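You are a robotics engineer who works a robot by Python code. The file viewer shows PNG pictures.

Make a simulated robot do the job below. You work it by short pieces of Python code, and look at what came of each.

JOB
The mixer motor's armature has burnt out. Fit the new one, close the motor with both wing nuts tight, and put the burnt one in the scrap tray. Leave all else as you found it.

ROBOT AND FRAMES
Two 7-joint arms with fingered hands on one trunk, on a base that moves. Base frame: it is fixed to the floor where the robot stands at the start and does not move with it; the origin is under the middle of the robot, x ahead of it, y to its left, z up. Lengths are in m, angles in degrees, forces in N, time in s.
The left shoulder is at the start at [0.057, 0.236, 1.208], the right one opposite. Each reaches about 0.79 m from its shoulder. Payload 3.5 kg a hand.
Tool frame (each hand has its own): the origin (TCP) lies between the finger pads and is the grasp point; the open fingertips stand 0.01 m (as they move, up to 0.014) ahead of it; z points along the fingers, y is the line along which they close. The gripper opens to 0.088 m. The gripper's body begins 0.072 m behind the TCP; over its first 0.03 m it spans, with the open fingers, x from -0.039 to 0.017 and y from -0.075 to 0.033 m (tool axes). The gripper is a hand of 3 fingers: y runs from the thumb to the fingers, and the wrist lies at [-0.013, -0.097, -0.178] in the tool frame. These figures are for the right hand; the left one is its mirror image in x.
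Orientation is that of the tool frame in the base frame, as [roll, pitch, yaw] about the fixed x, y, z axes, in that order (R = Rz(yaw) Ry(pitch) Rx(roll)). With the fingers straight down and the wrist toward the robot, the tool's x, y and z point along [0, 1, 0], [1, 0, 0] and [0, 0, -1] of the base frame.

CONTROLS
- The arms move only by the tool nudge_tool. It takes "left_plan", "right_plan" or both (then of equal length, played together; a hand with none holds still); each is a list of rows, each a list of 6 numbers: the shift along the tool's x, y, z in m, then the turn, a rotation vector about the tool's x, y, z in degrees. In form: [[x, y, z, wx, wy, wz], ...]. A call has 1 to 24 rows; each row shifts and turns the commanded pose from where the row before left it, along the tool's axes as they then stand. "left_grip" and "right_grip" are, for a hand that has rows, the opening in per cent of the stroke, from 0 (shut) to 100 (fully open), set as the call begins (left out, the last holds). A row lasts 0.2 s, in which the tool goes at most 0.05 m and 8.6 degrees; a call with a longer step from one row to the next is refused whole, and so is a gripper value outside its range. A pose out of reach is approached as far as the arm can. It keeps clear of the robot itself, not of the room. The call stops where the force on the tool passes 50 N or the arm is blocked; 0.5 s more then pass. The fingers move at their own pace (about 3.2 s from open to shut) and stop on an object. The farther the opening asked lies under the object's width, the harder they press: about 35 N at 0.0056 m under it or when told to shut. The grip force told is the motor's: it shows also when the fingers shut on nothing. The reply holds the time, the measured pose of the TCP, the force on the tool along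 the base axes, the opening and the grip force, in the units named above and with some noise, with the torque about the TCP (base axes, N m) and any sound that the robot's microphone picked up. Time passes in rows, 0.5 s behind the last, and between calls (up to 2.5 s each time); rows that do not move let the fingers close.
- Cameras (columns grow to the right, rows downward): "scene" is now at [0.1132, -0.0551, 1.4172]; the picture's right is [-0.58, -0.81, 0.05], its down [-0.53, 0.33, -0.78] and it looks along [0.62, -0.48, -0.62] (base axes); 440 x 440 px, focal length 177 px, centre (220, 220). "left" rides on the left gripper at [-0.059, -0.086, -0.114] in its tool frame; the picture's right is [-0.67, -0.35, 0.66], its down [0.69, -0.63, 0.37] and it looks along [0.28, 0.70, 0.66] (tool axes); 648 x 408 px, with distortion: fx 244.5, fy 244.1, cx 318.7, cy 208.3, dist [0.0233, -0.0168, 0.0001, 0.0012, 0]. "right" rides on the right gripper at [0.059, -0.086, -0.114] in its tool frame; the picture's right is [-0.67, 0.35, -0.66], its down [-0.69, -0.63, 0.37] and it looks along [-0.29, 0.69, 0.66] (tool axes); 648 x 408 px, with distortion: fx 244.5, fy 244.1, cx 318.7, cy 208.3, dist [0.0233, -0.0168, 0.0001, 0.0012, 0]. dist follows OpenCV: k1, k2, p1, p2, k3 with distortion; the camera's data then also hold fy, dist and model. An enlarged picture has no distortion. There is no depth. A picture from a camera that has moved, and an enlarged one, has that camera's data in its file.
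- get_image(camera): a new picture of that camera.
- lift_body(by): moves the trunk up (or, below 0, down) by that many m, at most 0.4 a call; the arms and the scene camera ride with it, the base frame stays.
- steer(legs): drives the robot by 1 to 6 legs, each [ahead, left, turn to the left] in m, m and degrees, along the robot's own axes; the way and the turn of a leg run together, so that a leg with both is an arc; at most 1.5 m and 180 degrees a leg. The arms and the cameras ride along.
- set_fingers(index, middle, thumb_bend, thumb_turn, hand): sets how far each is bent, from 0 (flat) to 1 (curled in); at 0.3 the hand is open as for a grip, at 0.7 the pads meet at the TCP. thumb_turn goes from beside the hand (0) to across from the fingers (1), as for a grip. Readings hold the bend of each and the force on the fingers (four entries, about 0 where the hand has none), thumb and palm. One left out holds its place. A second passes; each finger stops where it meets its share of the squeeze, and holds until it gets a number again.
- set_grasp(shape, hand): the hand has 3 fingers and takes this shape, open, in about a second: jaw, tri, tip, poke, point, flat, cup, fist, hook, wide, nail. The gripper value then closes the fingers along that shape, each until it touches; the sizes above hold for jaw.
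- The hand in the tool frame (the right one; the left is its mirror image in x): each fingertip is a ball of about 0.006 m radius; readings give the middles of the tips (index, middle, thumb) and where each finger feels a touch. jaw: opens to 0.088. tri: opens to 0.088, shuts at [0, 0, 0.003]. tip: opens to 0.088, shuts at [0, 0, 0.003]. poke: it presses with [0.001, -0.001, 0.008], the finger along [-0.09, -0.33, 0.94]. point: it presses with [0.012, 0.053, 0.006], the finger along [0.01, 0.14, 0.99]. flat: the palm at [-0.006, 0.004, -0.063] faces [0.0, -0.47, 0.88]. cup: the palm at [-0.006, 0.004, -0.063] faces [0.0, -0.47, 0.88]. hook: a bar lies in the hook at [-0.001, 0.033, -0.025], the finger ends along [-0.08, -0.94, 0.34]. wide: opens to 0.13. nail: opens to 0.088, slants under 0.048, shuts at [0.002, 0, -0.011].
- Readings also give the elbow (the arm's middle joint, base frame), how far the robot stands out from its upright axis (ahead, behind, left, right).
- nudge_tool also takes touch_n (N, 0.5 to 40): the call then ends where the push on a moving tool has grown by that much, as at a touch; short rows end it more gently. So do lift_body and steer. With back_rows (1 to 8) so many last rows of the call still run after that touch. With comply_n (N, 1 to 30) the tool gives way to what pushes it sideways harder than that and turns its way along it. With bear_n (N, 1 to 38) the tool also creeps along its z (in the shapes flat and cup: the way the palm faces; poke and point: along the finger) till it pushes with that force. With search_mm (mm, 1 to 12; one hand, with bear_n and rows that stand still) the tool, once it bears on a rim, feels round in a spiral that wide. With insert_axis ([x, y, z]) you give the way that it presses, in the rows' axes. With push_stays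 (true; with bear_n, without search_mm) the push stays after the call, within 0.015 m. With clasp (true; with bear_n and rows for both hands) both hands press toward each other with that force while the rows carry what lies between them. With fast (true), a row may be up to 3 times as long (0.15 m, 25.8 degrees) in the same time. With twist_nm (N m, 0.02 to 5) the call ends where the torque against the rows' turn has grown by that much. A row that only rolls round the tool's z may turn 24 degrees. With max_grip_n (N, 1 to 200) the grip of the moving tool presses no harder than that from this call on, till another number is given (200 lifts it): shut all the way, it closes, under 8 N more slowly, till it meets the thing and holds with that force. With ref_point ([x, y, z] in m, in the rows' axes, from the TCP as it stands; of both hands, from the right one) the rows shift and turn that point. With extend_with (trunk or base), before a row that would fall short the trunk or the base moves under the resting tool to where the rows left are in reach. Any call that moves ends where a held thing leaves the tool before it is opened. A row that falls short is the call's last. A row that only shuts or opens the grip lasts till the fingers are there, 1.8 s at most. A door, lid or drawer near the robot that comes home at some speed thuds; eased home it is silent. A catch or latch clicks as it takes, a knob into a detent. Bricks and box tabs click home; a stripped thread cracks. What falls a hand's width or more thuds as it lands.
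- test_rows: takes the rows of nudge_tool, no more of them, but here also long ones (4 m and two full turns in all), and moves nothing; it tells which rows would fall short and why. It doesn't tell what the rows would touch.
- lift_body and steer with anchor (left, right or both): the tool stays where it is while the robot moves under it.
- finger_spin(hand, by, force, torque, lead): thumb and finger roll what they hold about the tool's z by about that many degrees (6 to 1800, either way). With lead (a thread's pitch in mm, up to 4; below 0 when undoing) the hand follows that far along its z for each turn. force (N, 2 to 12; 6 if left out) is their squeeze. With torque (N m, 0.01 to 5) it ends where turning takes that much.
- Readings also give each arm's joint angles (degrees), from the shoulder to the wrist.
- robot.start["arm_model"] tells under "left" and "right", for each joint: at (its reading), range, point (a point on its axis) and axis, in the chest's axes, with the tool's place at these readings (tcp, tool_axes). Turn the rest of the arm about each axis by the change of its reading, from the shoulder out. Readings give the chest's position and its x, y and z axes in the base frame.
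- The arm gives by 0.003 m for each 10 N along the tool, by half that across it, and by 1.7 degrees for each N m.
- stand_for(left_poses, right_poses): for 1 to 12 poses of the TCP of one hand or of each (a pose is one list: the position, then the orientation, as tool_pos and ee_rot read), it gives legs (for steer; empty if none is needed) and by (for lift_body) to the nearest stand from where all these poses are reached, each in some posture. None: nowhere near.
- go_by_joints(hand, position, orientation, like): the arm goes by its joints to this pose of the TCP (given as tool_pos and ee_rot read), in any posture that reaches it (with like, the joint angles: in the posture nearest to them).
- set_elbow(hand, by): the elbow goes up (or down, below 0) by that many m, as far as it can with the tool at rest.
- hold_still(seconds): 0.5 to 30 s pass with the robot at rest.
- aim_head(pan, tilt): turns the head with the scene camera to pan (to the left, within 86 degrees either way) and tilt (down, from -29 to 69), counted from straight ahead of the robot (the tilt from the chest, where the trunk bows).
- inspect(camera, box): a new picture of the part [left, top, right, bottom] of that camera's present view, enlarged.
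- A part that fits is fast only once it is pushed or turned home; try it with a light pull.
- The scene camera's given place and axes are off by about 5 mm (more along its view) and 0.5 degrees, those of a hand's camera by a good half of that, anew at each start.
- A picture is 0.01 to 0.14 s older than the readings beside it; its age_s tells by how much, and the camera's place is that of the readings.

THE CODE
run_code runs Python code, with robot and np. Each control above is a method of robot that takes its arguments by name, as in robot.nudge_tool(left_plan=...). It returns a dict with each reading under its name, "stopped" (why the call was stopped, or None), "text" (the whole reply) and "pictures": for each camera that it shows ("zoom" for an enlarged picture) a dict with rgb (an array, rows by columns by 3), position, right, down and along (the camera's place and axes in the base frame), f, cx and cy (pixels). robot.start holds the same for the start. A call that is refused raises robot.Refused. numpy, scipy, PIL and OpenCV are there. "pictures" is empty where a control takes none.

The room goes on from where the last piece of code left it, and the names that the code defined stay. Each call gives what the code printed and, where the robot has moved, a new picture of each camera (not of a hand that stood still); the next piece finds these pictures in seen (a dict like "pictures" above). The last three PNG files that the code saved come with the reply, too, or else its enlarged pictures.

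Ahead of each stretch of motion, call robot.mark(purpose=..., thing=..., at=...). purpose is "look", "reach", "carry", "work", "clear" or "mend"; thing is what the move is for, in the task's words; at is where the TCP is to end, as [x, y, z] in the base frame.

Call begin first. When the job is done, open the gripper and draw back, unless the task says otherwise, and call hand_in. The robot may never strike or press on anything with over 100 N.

Request:
begin()

```text
The code runs in /workdir/runs/start0.
time_s: 0.0
left_tool_pos: [0.5203, 0.0067, 1.0636]
left_ee_rot: [-179.8, -0.1, 90.0]
left_force: [0.7, 0.5, 0.2]
left_torque: [-0.01, -0.05, 0.01]
left_opening: 0.0874
left_grip_force: 0.2
left_shape: jaw
left_bend: [0.3, 0.3, 0.3, 0.97]
left_finger forces: [0.0, 0.1, 0.0, 0.1, 0.0, 0.0]
left_fingertips: [[-0.0053, 0.0495, 0.0023], [0.0089, 0.0504, 0.003], [0.0004, -0.05, 0.0005]]
left_joint angles: [74.4, 25.1, -45.9, 99.1, 84.8, -130.3, 113.9]
left_elbow: [0.3471, 0.2759, 1.1288]
right_tool_pos: [0.3455, -0.3946, 1.0509]
right_ee_rot: [-179.8, 0.0, 89.9]
right_force: [-0.4, -0.1, -0.7]
right_torque: [-0.05, 0.0, 0.02]
right_opening: 0.0876
right_grip_force: 0.2
right_shape: jaw
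right_bend: [0.3, 0.3, 0.3, 0.97]
right_finger forces: [0.0, 0.0, 0.1, 0.1, 0.0, 0.0]
right_fingertips: [[0.0044, 0.0499, 0.0025], [-0.0093, 0.0501, 0.0034], [-0.0002, -0.05, 0.0008]]
right_joint angles: [11.6, 146.8, -35.5, 137.6, 65.8, -7.9, 74.1]
right_elbow: [0.0519, -0.4177, 1.4406]
trunk travel left (down, up): [-0.274, 0.18]
robot x, y, heading: [0.0002, 0.0031, 0.1]
stands out: [0.585, 0.23, 0.337, 0.493]
chest position: [-0.0015, -0.0018, 1.1981]
chest axes: [[0.996, 0.0001, -0.0895], [0.0, 1.0, 0.0012], [0.0895, -0.0012, 0.996]]
head pan, tilt: [-35.8, 34.4]
at 0 s; pictures: scene, right, left
```

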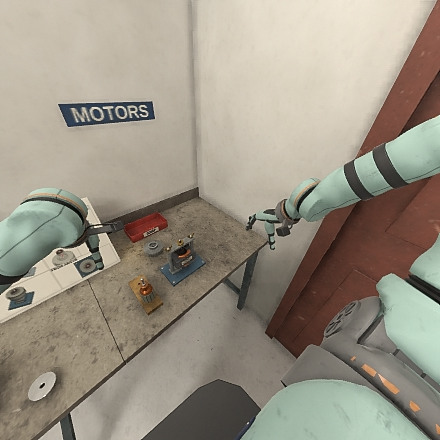

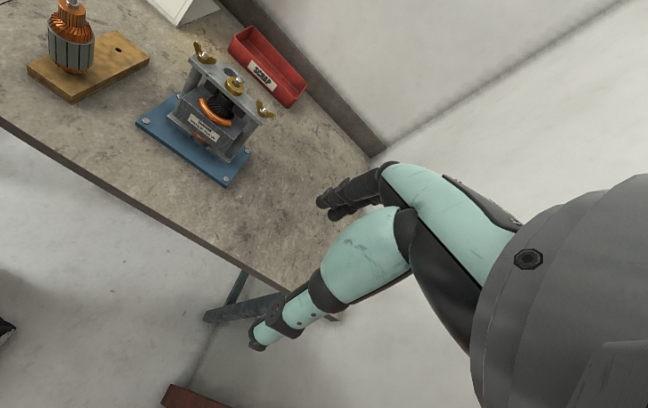

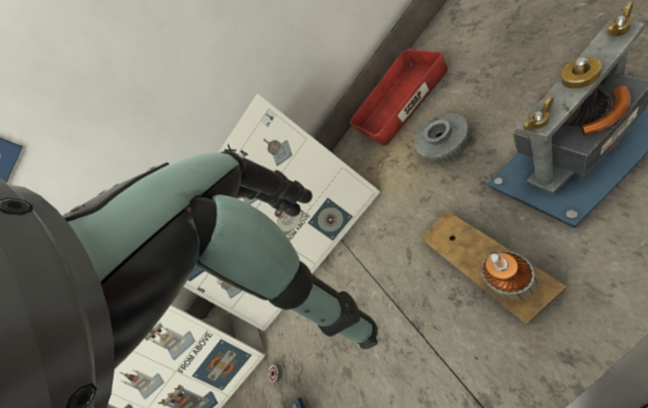

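```python
from PIL import Image
import json
print(robot.start.keys())
for k,v in robot.start['pictures'].items():
    print(k,{a:b for a,b in v.items() if a!='rgb'})
print(robot.start['arm_model'])
def save(p,name,scale=1):
    im=Image.fromarray(p['rgb'] if isinstance(p,dict) else p)
    if scale!=1: im=im.resize((int(im.width*scale),int(im.height*scale)),Image.LANCZOS)
    im.save(name)
r=robot.inspect(camera='scene',box=[110,200,230,320]); z1=r['pictures']['zoom']; print({a:b for a,b in z1.items() if a!='rgb'}, z1['rgb'].shape)
r=robot.inspect(camera='right',box=[130,20,310,200]); z2=r['pictures']['zoom']
r=robot.inspect(camera='left',box=[470,0,648,230]); z3=r['pictures']['zoom']
print(r['text'])
```

```text
dict_keys(['stopped', 'text', 'time_s', 'left_tool_pos', 'left_ee_rot', 'left_force', 'left_torque', 'left_opening', 'left_grip_force', 'left_shape', 'left_bend', 'left_finger forces', 'left_fingertips', 'left_joint angles', 'left_elbow', 'right_tool_pos', 'right_ee_rot', 'right_force', 'right_torque', 'right_opening', 'right_grip_force', 'right_shape', 'right_bend', 'right_finger forces', 'right_fingertips', 'right_joint angles', 'right_elbow', 'trunk travel left (down, up)', 'robot x, y, heading', 'stands out', 'chest position', 'chest axes', 'head pan, tilt', 'pictures', 'arm_model'])
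scene {'position': array([ 0.1132, -0.0551,  1.4172]), 'right': array([-0.5829, -0.8109,  0.0515]), 'down': array([-0.5302,  0.3316, -0.7803]), 'along': array([ 0.6157, -0.4822, -0.6232]), 'f': 176.9, 'cx': 220.0, 'cy': 220.0, 'age_s': 0.05}
right {'position': array([ 0.2598, -0.3362,  1.1657]), 'right': array([ 0.3493, -0.6705,  0.6545]), 'down': array([-0.6316, -0.6845, -0.3642]), 'along': array([ 0.6922, -0.2862, -0.6626]), 'f': 244.5, 'cx': 318.7, 'cy': 208.3, 'fy': 244.1, 'dist': array([ 0.0233, -0.0168,  0.0001,  0.0012,  0.    ]), 'model': 'radial', 'age_s': 0.031}
left {'position': array([ 0.4371, -0.0517,  1.1777]), 'right': array([-0.351 , -0.6677, -0.6564]), 'down': array([-0.6288,  0.6875, -0.3632]), 'along': array([ 0.6939,  0.2853, -0.6612]), 'f': 244.5, 'cx': 318.7, 'cy': 208.3, 'fy': 244.1, 'dist': array([ 0.0233, -0.0168,  0.0001,  0.0012,  0.    ]), 'model': 'radial', 'age_s': 0.038}
{'left': {'at': [74.36, 25.13, -45.93, 99.12, 84.77, -130.33, 113.87], 'range': [[-66.0, 170.0], [-23.0, 147.0], [-147.0, 147.0], [2.0, 144.0], [-164.0, 164.0], [-164.0, 164.0], [-172.0, 172.0]], 'point': [[0.0372, 0.1744, 0.0008], [0.0564, 0.2375, 0.0147], [0.1426, 0.2565, -0.0045], [0.3519, 0.2758, -0.0375], [0.392, 0.1962, -0.002], [0.4167, 0.0229, 0.0824], [0.4537, 0.0228, 0.0416]], 'axis': [[0.0006, -0.9557, -0.2944], [0.2675, -0.2835, 0.9209], [-0.9542, -0.2105, 0.2124], [-0.0992, -0.447, -0.889], [-0.1272, 0.8918, -0.4342], [-0.9225, 0.3504, -0.162], [-0.6719, 0.0011, 0.7406]], 'slides': [False, False, False, False, False, False, False], 'tcp': [0.5294, 0.01, -0.0859], 'tool_axes': [[0.0002, 1.0, -0.0013], [0.9959, -0.0001, 0.0909], [0.0909, -0.0013, -0.9959]]}, 'right': {'at': [11.56, 146.83, -35.49, 137.65, 65.75, -7.93, 74.14], 'range': [[-66.0, 170.0], [-23.0, 147.0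], [-147.0, 147.0], [2.0, 144.0], [-164.0, 164.0], [-164.0, 164.0], [-172.0, 172.0]], 'point': [[0.0372, -0.1716, 0.0012], [0.0412, -0.2389, 0.0017], [0.0294, -0.2886, 0.0762], [0.0277, -0.417, 0.2458], [0.1076, -0.4267, 0.1936], [0.2425, -0.4047, 0.0554], [0.2794, -0.4047, 0.0146]], 'axis': [[-0.0008, -0.955, 0.2966], [-0.9793, -0.0593, -0.1936], [-0.1298, -0.5499, 0.8251], [0.4419, 0.7128, 0.5446], [0.6939, 0.1131, -0.7111], [0.9531, -0.2364, 0.189], [0.6716, -0.0008, -0.7409]], 'slides': [False, False, False, False, False, False, False], 'tcp': [0.3551, -0.3922, -0.113], 'tool_axes': [[0.0, 1.0, -0.001], [0.9959, 0.0001, 0.0904], [0.0904, -0.001, -0.9959]]}}
{'position': array([ 0.1132, -0.0551,  1.4172]), 'right': array([-0.5829, -0.8109,  0.0515]), 'down': array([-0.5302,  0.3316, -0.7803]), 'along': array([ 0.6157, -0.4822, -0.6232]), 'f': 648.6, 'cx': 403.3, 'cy': 73.3, 'age_s': 0.05} (440, 440, 3)
1.66 times; it has an f, cx and cy of its own
at 0 s; pictures: 002_zoom.png, 003_zoom.png, 004_zoom.png
```

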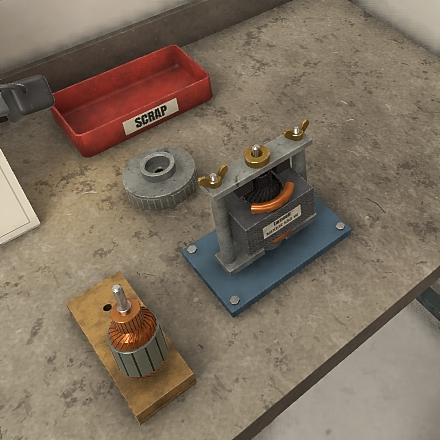

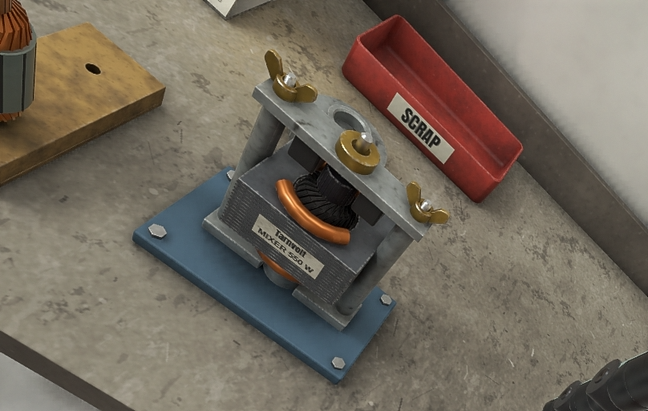

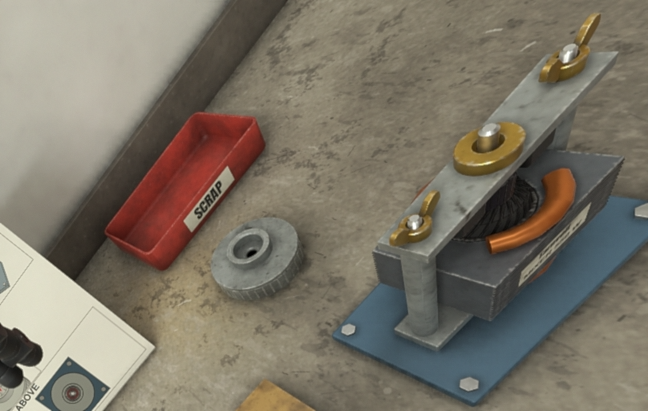

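```python
r=robot.inspect(camera='scene',box=[0,190,130,320]); z4=r['pictures']['zoom']
r=robot.inspect(camera='left',box=[200,80,400,330]); z5=r['pictures']['zoom']
r=robot.inspect(camera='left',box=[90,270,330,408]); z6=r['pictures']['zoom']
```

```text
at 0 s; pictures: 005_zoom.png, 006_zoom.png, 007_zoom.png
```

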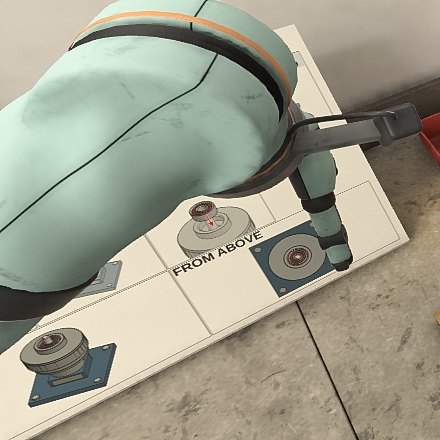

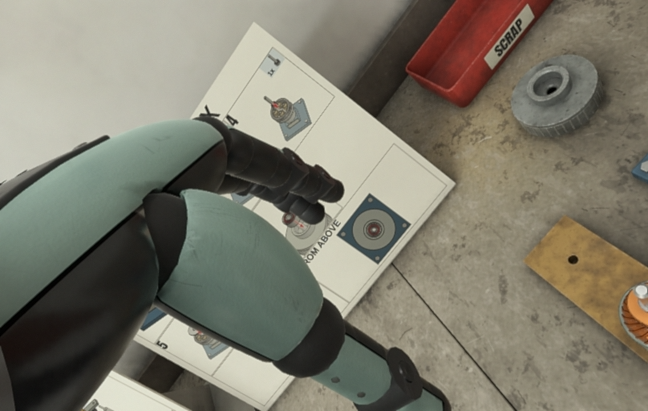

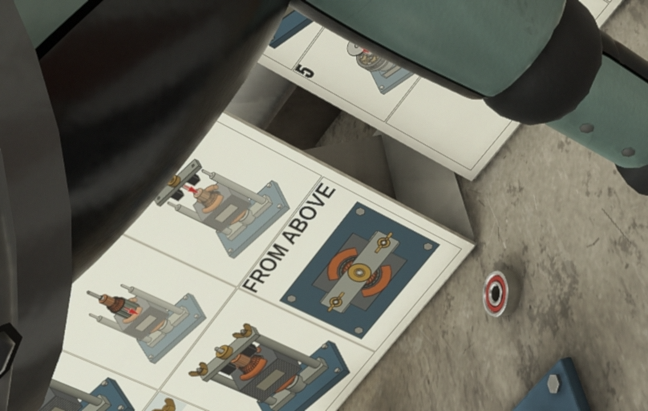

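```python
robot.mark(purpose='look',thing='instruction sheet of the mixer motor',at=[0.5203,0.0067,1.0636])
r=robot.aim_head(pan=10,tilt=30)
print(r['text'])
```

```text
time_s: 1.5
left_tool_pos: [0.5206, 0.0068, 1.0634]
left_ee_rot: [-179.8, -0.1, 90.0]
left_force: [0.0, 0.1, 1.1]
left_torque: [0.0, -0.02, 0.01]
left_opening: 0.0874
left_grip_force: 0.0
left_shape: jaw
left_bend: [0.3, 0.3, 0.3, 0.97]
left_finger forces: [0.0, 0.0, 0.0, 0.0, 0.0, 0.0]
left_fingertips: [[-0.0053, 0.0495, 0.0023], [0.0089, 0.0504, 0.003], [0.0004, -0.05, 0.0005]]
left_joint angles: [74.4, 25.1, -45.9, 99.0, 84.8, -130.3, 113.8]
left_elbow: [0.3471, 0.2759, 1.1288]
right_tool_pos: [0.3451, -0.3945, 1.0511]
right_ee_rot: [-179.8, 0.0, 89.9]
right_force: [0.3, -0.2, -0.4]
right_torque: [-0.01, 0.0, 0.0]
right_opening: 0.0878
right_grip_force: 0.1
right_shape: jaw
right_bend: [0.3, 0.3, 0.3, 0.97]
right_finger forces: [0.0, 0.0, 0.1, 0.0, 0.1, 0.1]
right_fingertips: [[0.0044, 0.0499, 0.0025], [-0.0093, 0.0501, 0.0034], [-0.0002, -0.05, 0.0008]]
right_joint angles: [11.4, 147.1, -35.5, 137.6, 65.9, -7.5, 74.0]
right_elbow: [0.0509, -0.4188, 1.4394]
trunk travel left (down, up): [-0.274, 0.18]
robot x, y, heading: [0.0002, 0.0031, 0.1]
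stands out: [0.585, 0.23, 0.337, 0.492]
chest position: [-0.0015, -0.0018, 1.1981]
chest axes: [[0.996, 0.0001, -0.0895], [0.0, 1.0, 0.0012], [0.0895, -0.0012, 0.996]]
head pan, tilt: [9.9, 30.0]
at 2 s; pictures: scene
```

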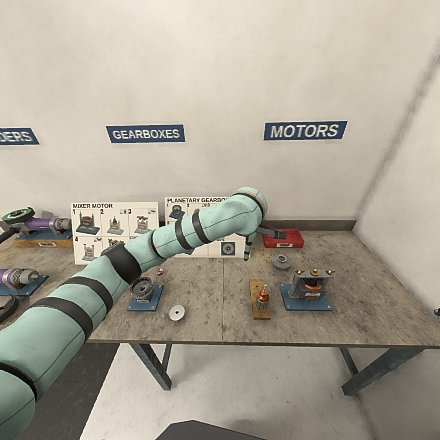

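```python
sc1=seen['scene']
z7=robot.inspect(camera='scene',box=[66,185,166,285])['pictures']['zoom']; save(z7,'a.png',2)
z8=robot.inspect(camera='scene',box=[68,195,128,255])['pictures']['zoom']; save(z8,'b.png',2)
z9=robot.inspect(camera='scene',box=[108,195,168,255])['pictures']['zoom']; save(z9,'c.png',2)
```

```text
at 2 s; pictures: a.png, b.png, c.png
```

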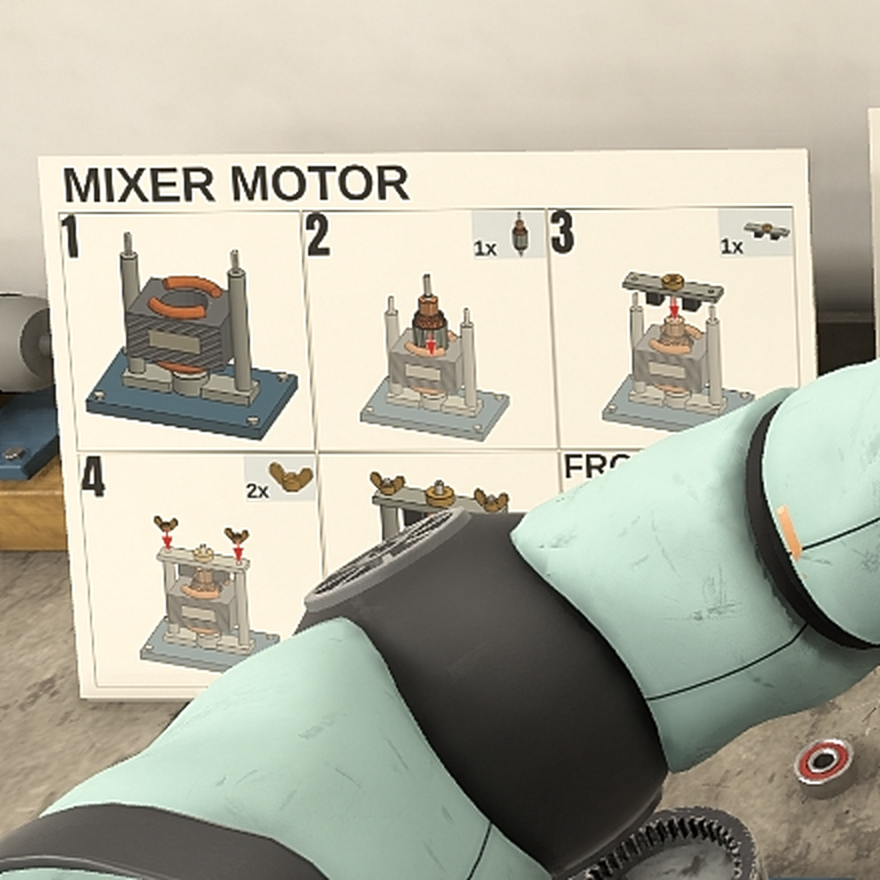

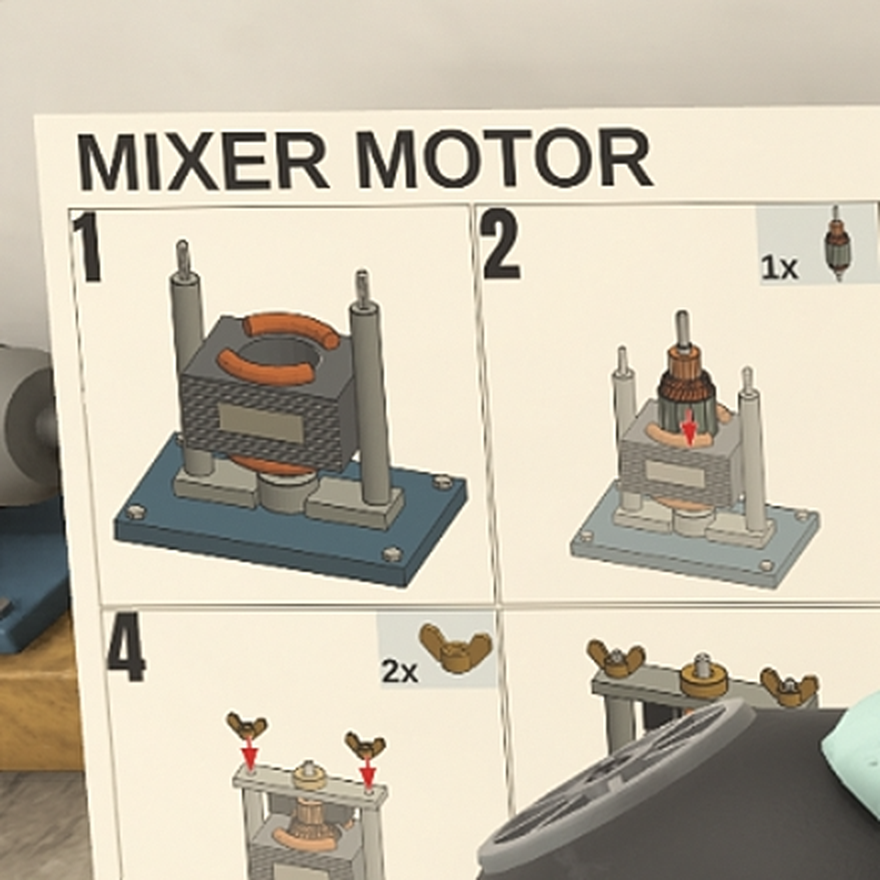

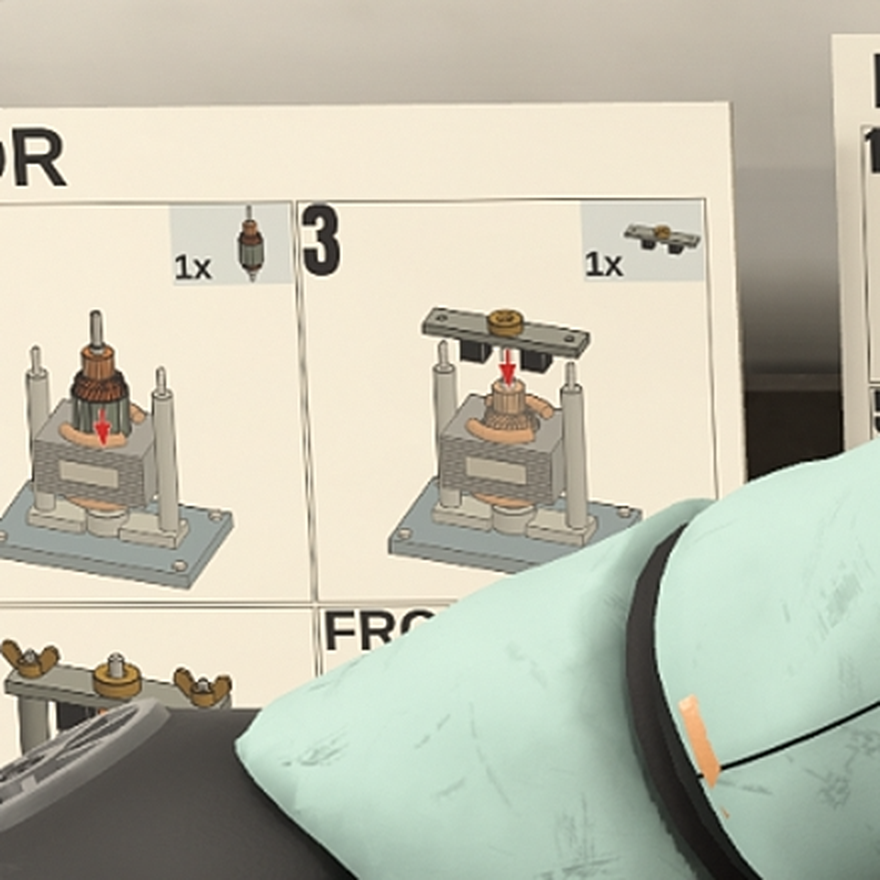

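```python
def zoom(cam,box,name=None,scale=2):
    z=robot.inspect(camera=cam,box=[int(b) for b in box])['pictures']['zoom']
    if name: save(z,name,scale)
    return z
mS=zoom('scene',[272,245,346,319],'a.png')
mR=zoom('right',[170,32,290,132],'b.png')
mL=zoom('left',[505,0,648,140],'c.png')
for z in (mS,mR,mL): print({a:b for a,b in z.items() if a!='rgb'}, z['rgb'].shape)
```

```text
{'position': array([0.1318, 0.0144, 1.4227]), 'right': array([ 0.1715, -0.985 , -0.0166]), 'down': array([-0.5688, -0.0853, -0.8181]), 'along': array([ 0.8044,  0.1497, -0.5749]), 'f': 1051.8, 'cx': -309.2, 'cy': -148.6, 'age_s': 0.039} (440, 440, 3)
{'position': array([ 0.2596, -0.3363,  1.1662]), 'right': array([ 0.35  , -0.6712,  0.6534]), 'down': array([-0.6321, -0.6839, -0.3642]), 'along': array([ 0.6914, -0.2856, -0.6636]), 'f': 1008.7, 'cx': 688.4, 'cy': 724.2, 'age_s': 0.054} (411, 648, 3)
{'position': array([ 0.4374, -0.0518,  1.1776]), 'right': array([-0.3517, -0.667 , -0.6568]), 'down': array([-0.629 ,  0.688 , -0.3619]), 'along': array([ 0.6932,  0.2859, -0.6616]), 'f': 636.2, 'cx': -284.6, 'cy': 586.9, 'age_s': 0.028} (411, 648, 3)
at 2 s; pictures: a.png, b.png, c.png
```

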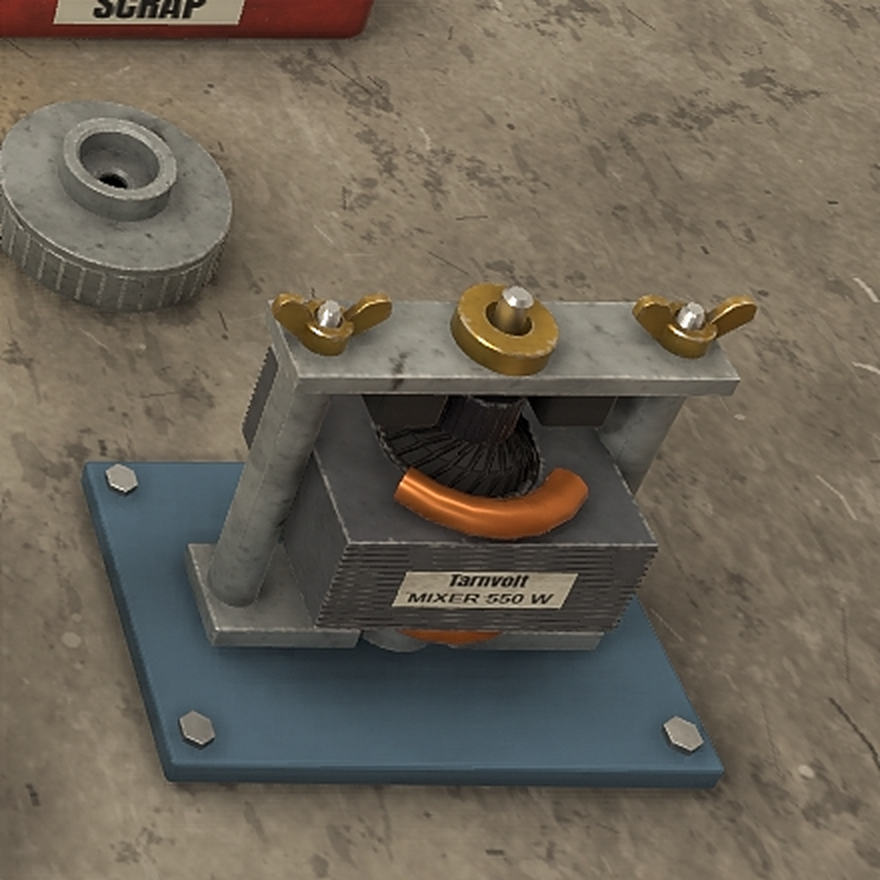

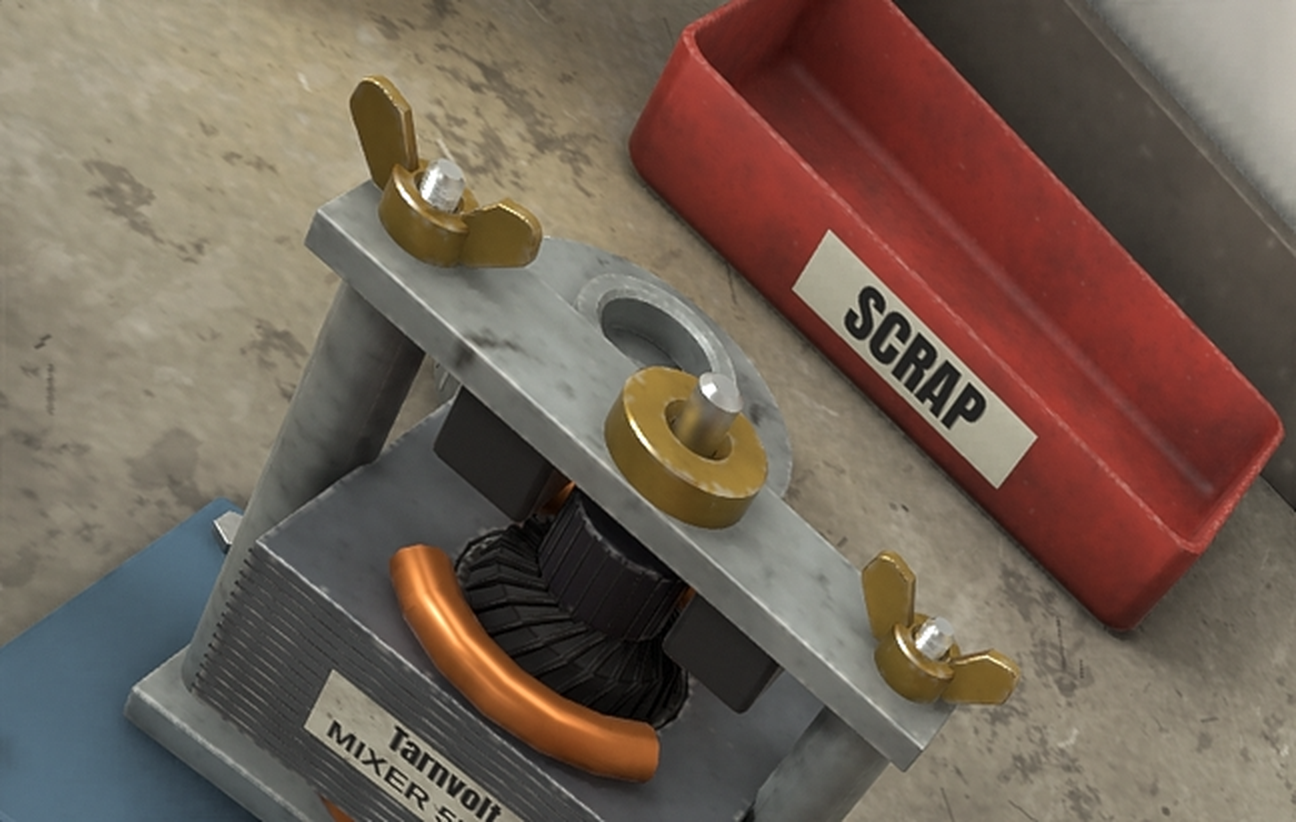

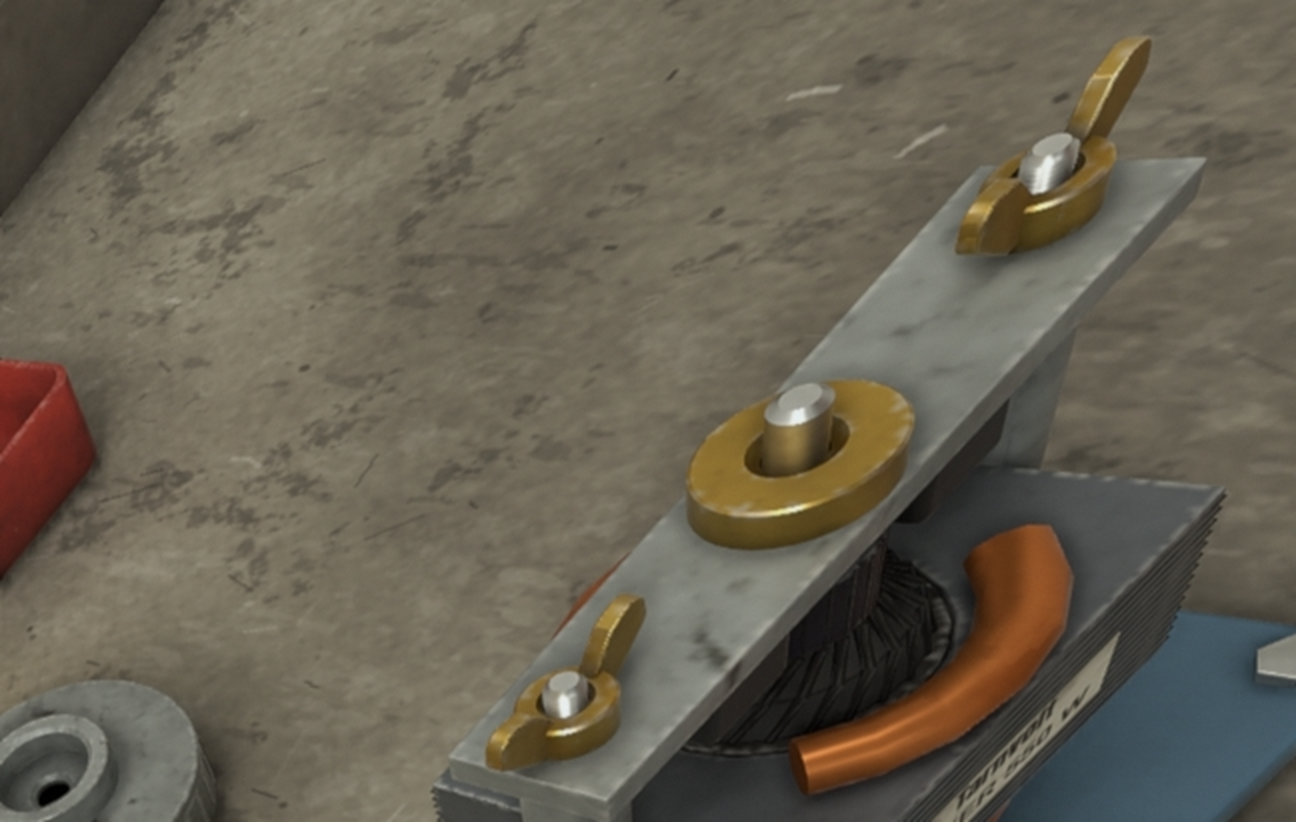

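```python
np.set_printoptions(precision=4,suppress=True,linewidth=160)
def ray(z,u,v,s=2):
    u=u/s; v=v/s
    d=z['along']+z['right']*(u-z['cx'])/z['f']+z['down']*(v-z['cy'])/z.get('fy',z['f'])
    return np.array(z['position']),d/np.linalg.norm(d)
def tri(*obs):
    A=np.zeros((3,3));b=np.zeros(3);rs=[]
    for o in obs:
        p,d=ray(*o); M=np.eye(3)-np.outer(d,d); A+=M;b+=M@p; rs.append((p,M))
    X=np.linalg.solve(A,b)
    return X,[round(float(np.linalg.norm(M@(X-p)))*1000,1) for p,M in rs]
def onz(z,u,v,h,s=2):
    p,d=ray(z,u,v,s); return p+d*(h-p[2])/d[2]
def proj(z,X,s=2):
    d=np.array(X)-z['position']; w=d@z['along']
    return np.array([(z['cx']+z['f']*(d@z['right'])/w)*s,(z['cy']+z.get('fy',z['f'])*(d@z['down'])/w)*s])
F={'studL':((330,307),(447,168),(566,681)),'studR':((692,308),(939,627),(1053,145)),'shaft':((517,295),(719,387),(800,397)),
'cFL':((299,378),(318,211),(608,803)),'cFR':((740,379),(921,752),(1205,158))}
for k,(a,b,c) in F.items():
    print(k,tri((mS,*a),(mR,*b),(mL,*c)),tri((mR,*b),(mL,*c)))
print('cBL',tri((mS,271,301),(mL,452,757)))
print('wing tips L',tri((mS,282,297),(mR,372,78),(mL,497,730)),tri((mS,380,299),(mR,525,207),(mL,630,598)))
print('wing tips R',tri((mS,644,299),(mR,890,553),(mL,985,200)),tri((mS,745,299),(mR,1005,655),(mL,1135,40)))
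print('stator FR',tri((mS,657,545),(mL,1223,490)), 'FL',tri((mS,347,543),(mR,256,543)))
aS=zoom('scene',[230,262,304,336],'a.png')
aR=zoom('right',[20,0,160,110],'b.png')
aL=zoom('left',[415,205,575,330],'c.png')
```

```text
studL (array([ 0.5774, -0.1828,  0.919 ]), [2.2, 3.1, 5.2]) (array([ 0.5782, -0.1828,  0.9199]), [4.1, 4.1])
studR (array([ 0.5922, -0.2856,  0.9201]), [1.9, 3.8, 5.6]) (array([ 0.5929, -0.2856,  0.9207]), [4.7, 4.7])
shaft (array([ 0.5846, -0.2342,  0.9256]), [2.2, 3.8, 5.8]) (array([ 0.5855, -0.2341,  0.9263]), [4.8, 4.8])
cFL (array([ 0.5625, -0.1745,  0.9038]), [2.2, 2.6, 4.4]) (array([ 0.5634, -0.1742,  0.9045]), [3.4, 3.4])
cFR (array([ 0.5806, -0.299 ,  0.9055]), [1.9, 3.8, 5.4]) (array([ 0.5815, -0.2988,  0.9059]), [4.5, 4.5])
cBL (array([ 0.6049, -0.1795,  0.8853]), [1.9, 1.9])
wing tips L (array([ 0.576 , -0.1684,  0.9225]), [2.3, 4.1, 6.2]) (array([ 0.578 , -0.1958,  0.9249]), [2.6, 2.9, 5.4])
wing tips R (array([ 0.5901, -0.2712,  0.9244]), [2.4, 3.5, 5.8]) (array([ 0.5924, -0.2975,  0.9267]), [2.1, 3.7, 5.6])
stator FR (array([ 0.5629, -0.2916,  0.8476]), [2.4, 2.4]) FL (array([ 0.5398, -0.1949,  0.8567]), [0.2, 0.2])
at 2 s; pictures: a.png, b.png, c.png
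```

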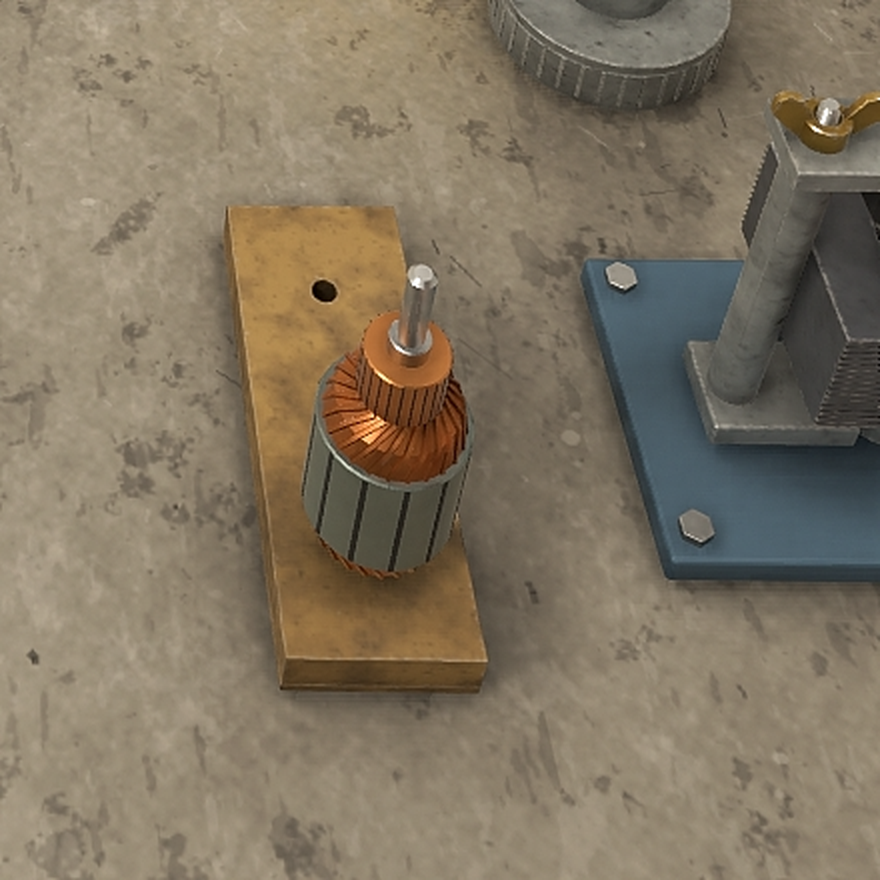

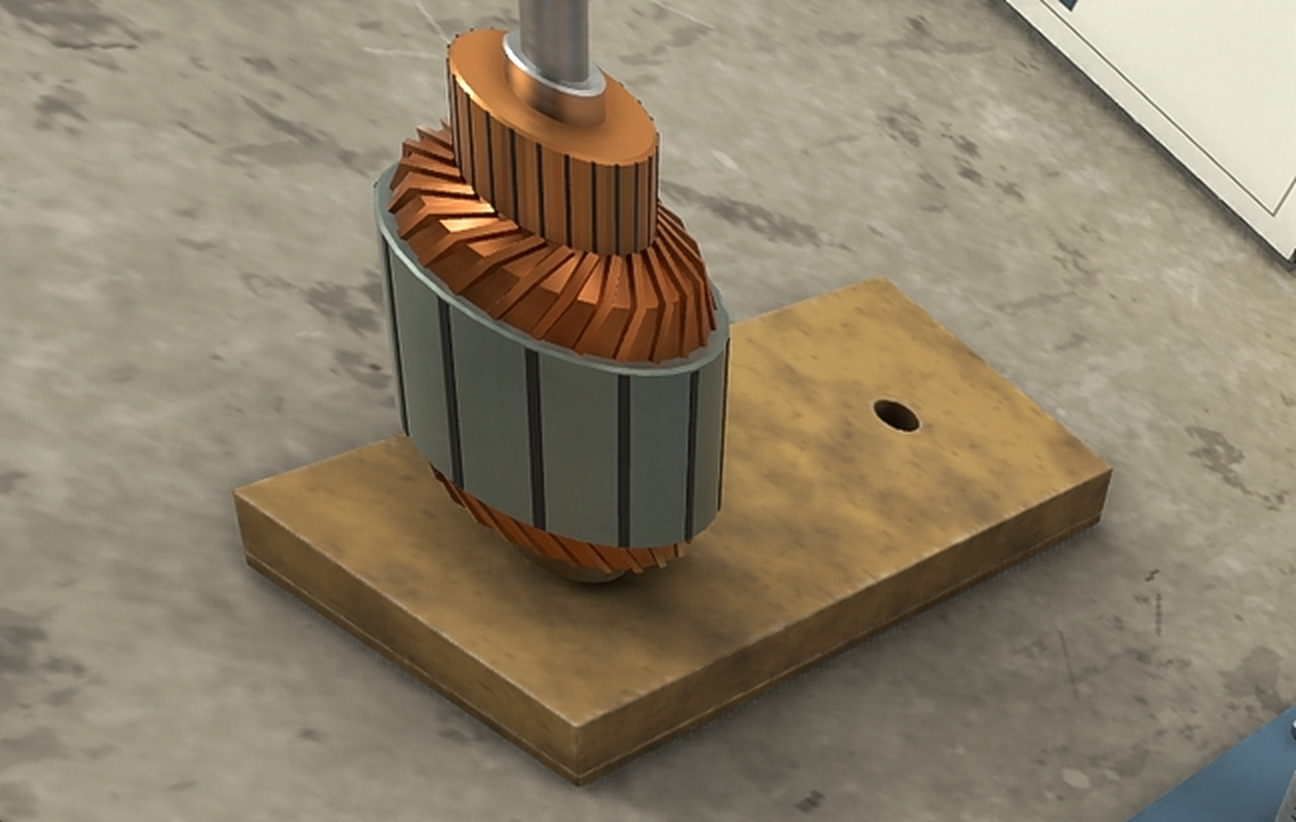

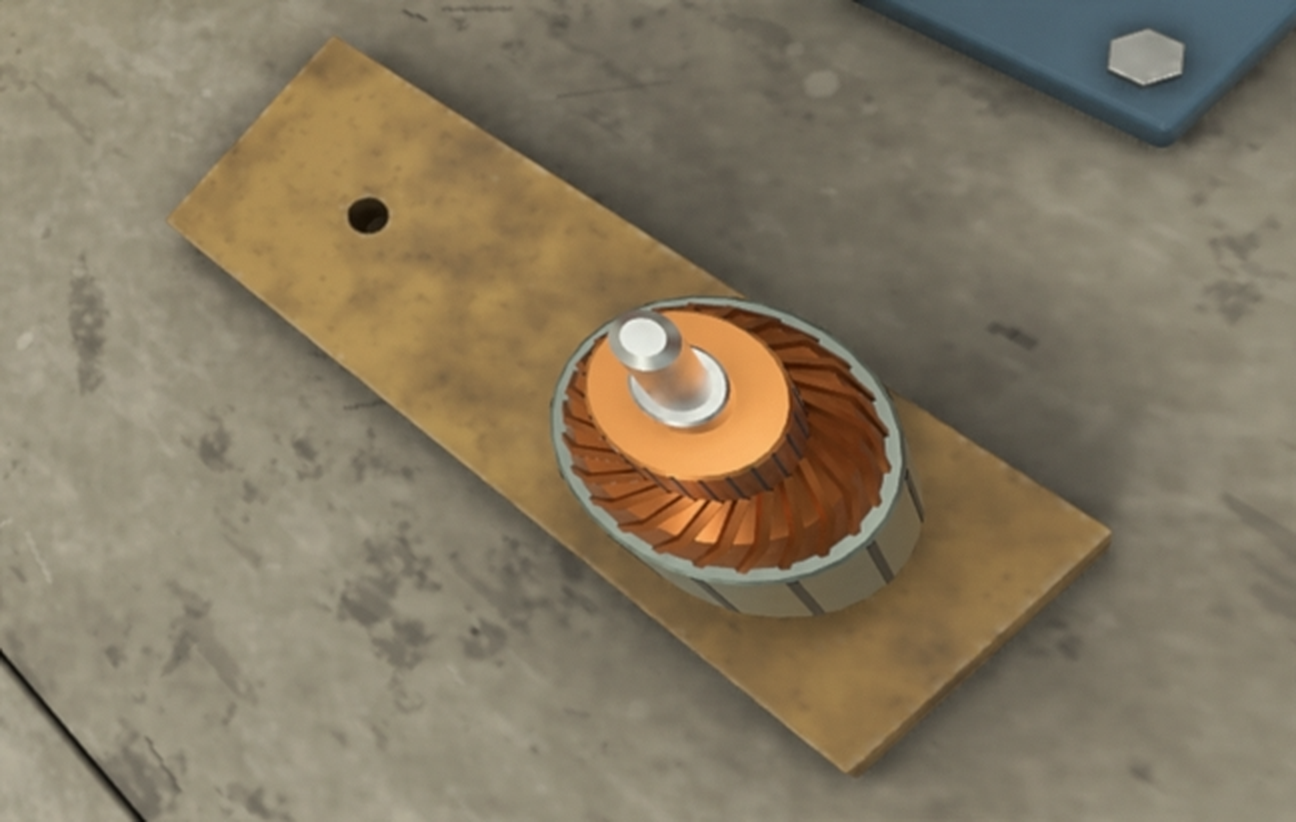

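```python
tS=zoom('scene',[250,205,324,279],'a.png')
tR=zoom('right',[215,15,325,120],'b.png')
tL=zoom('left',[335,40,480,170],'c.png')
```

```text
at 2 s; pictures: a.png, b.png, c.png
```

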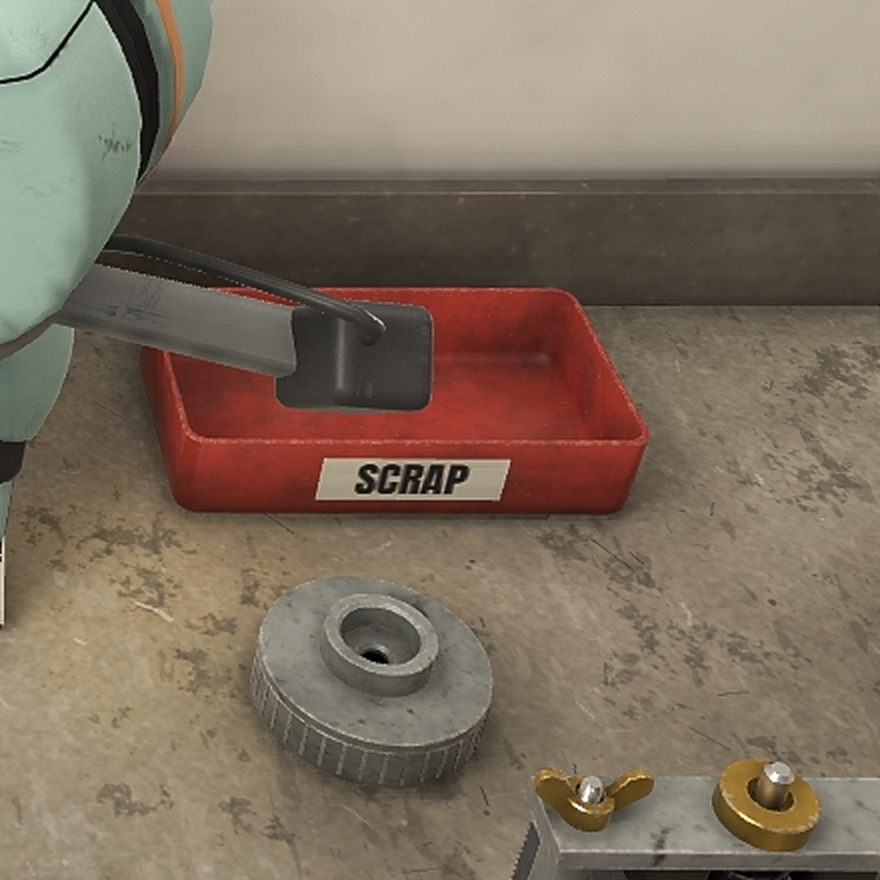

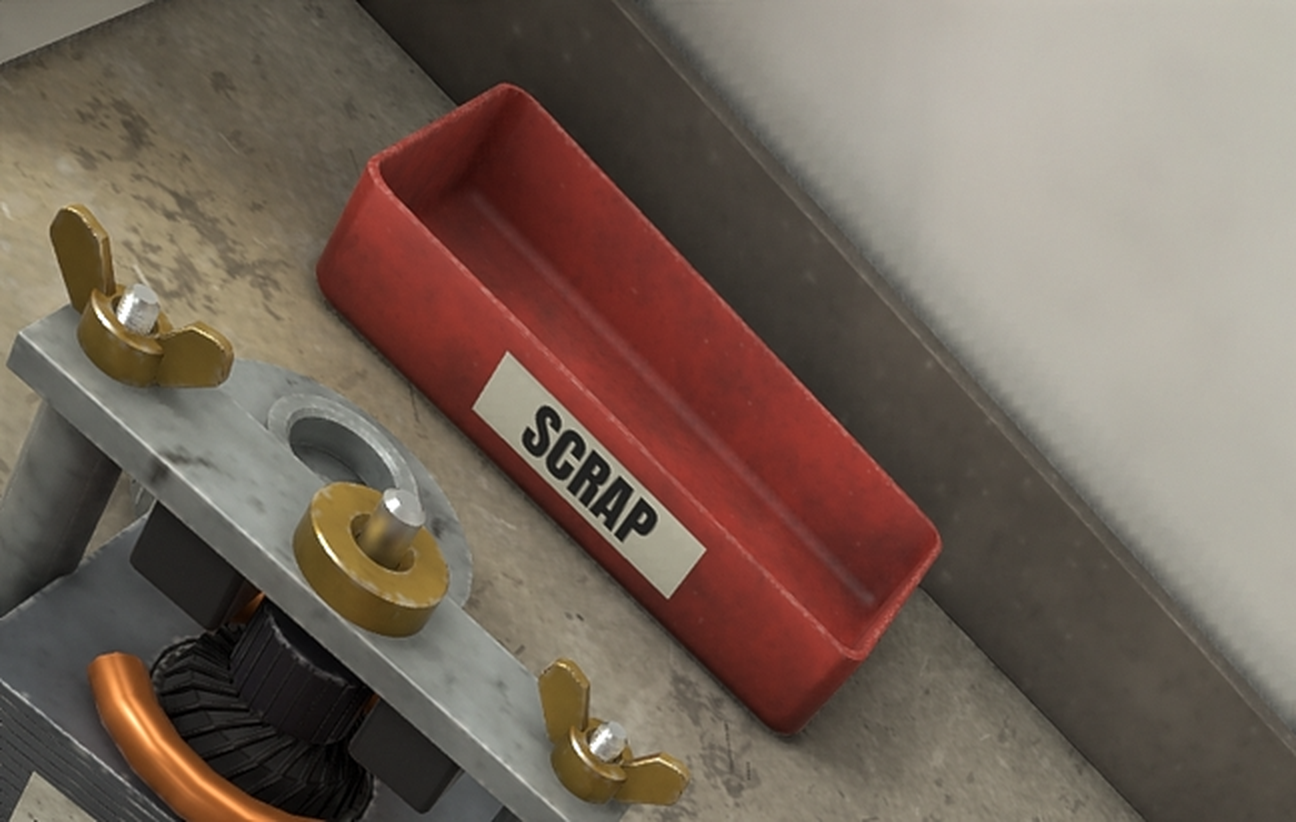

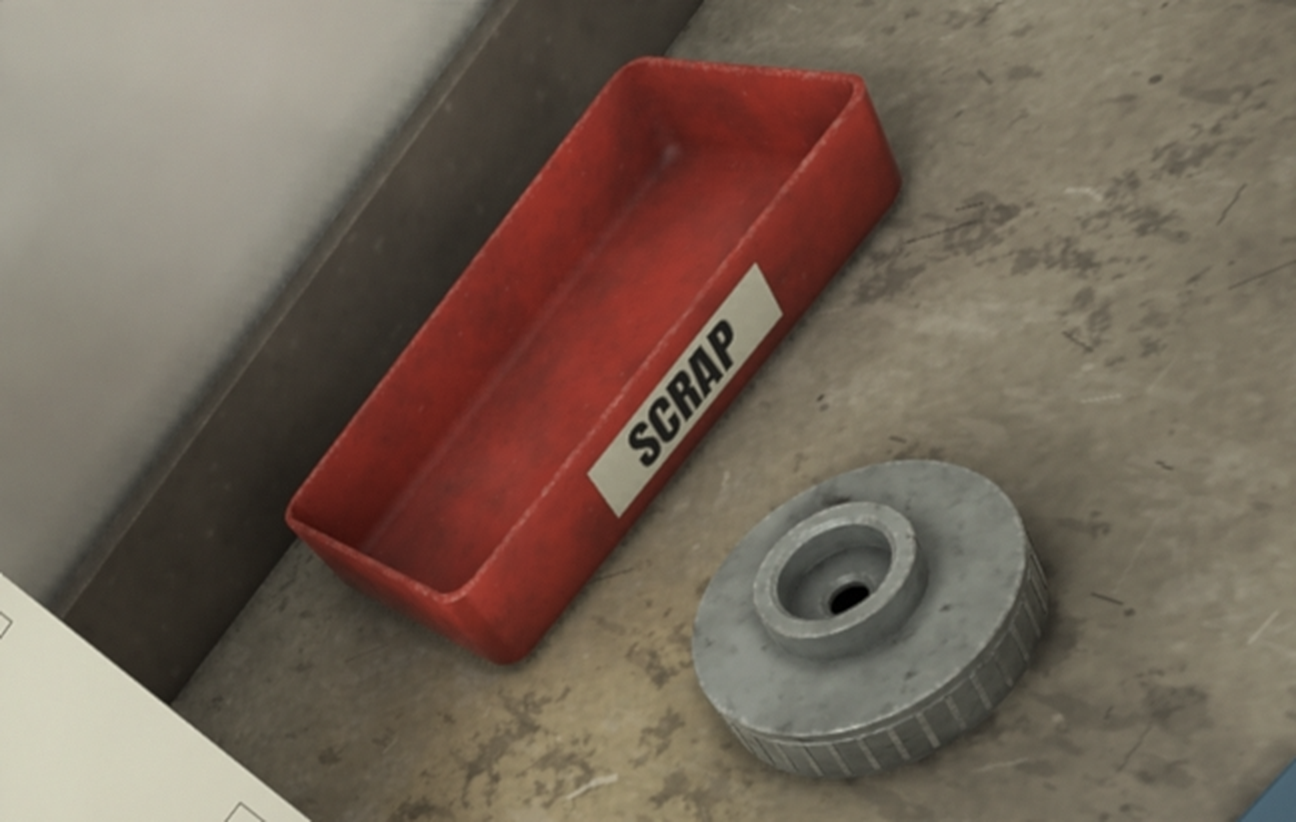

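```python
fR=zoom('right',[220,160,420,360],'a.png')
fL=zoom('left',[220,160,420,360],'b.png')
wS=zoom('scene',[220,180,440,400],'c.png')
```

```text
at 2 s; pictures: a.png, b.png, c.png
```

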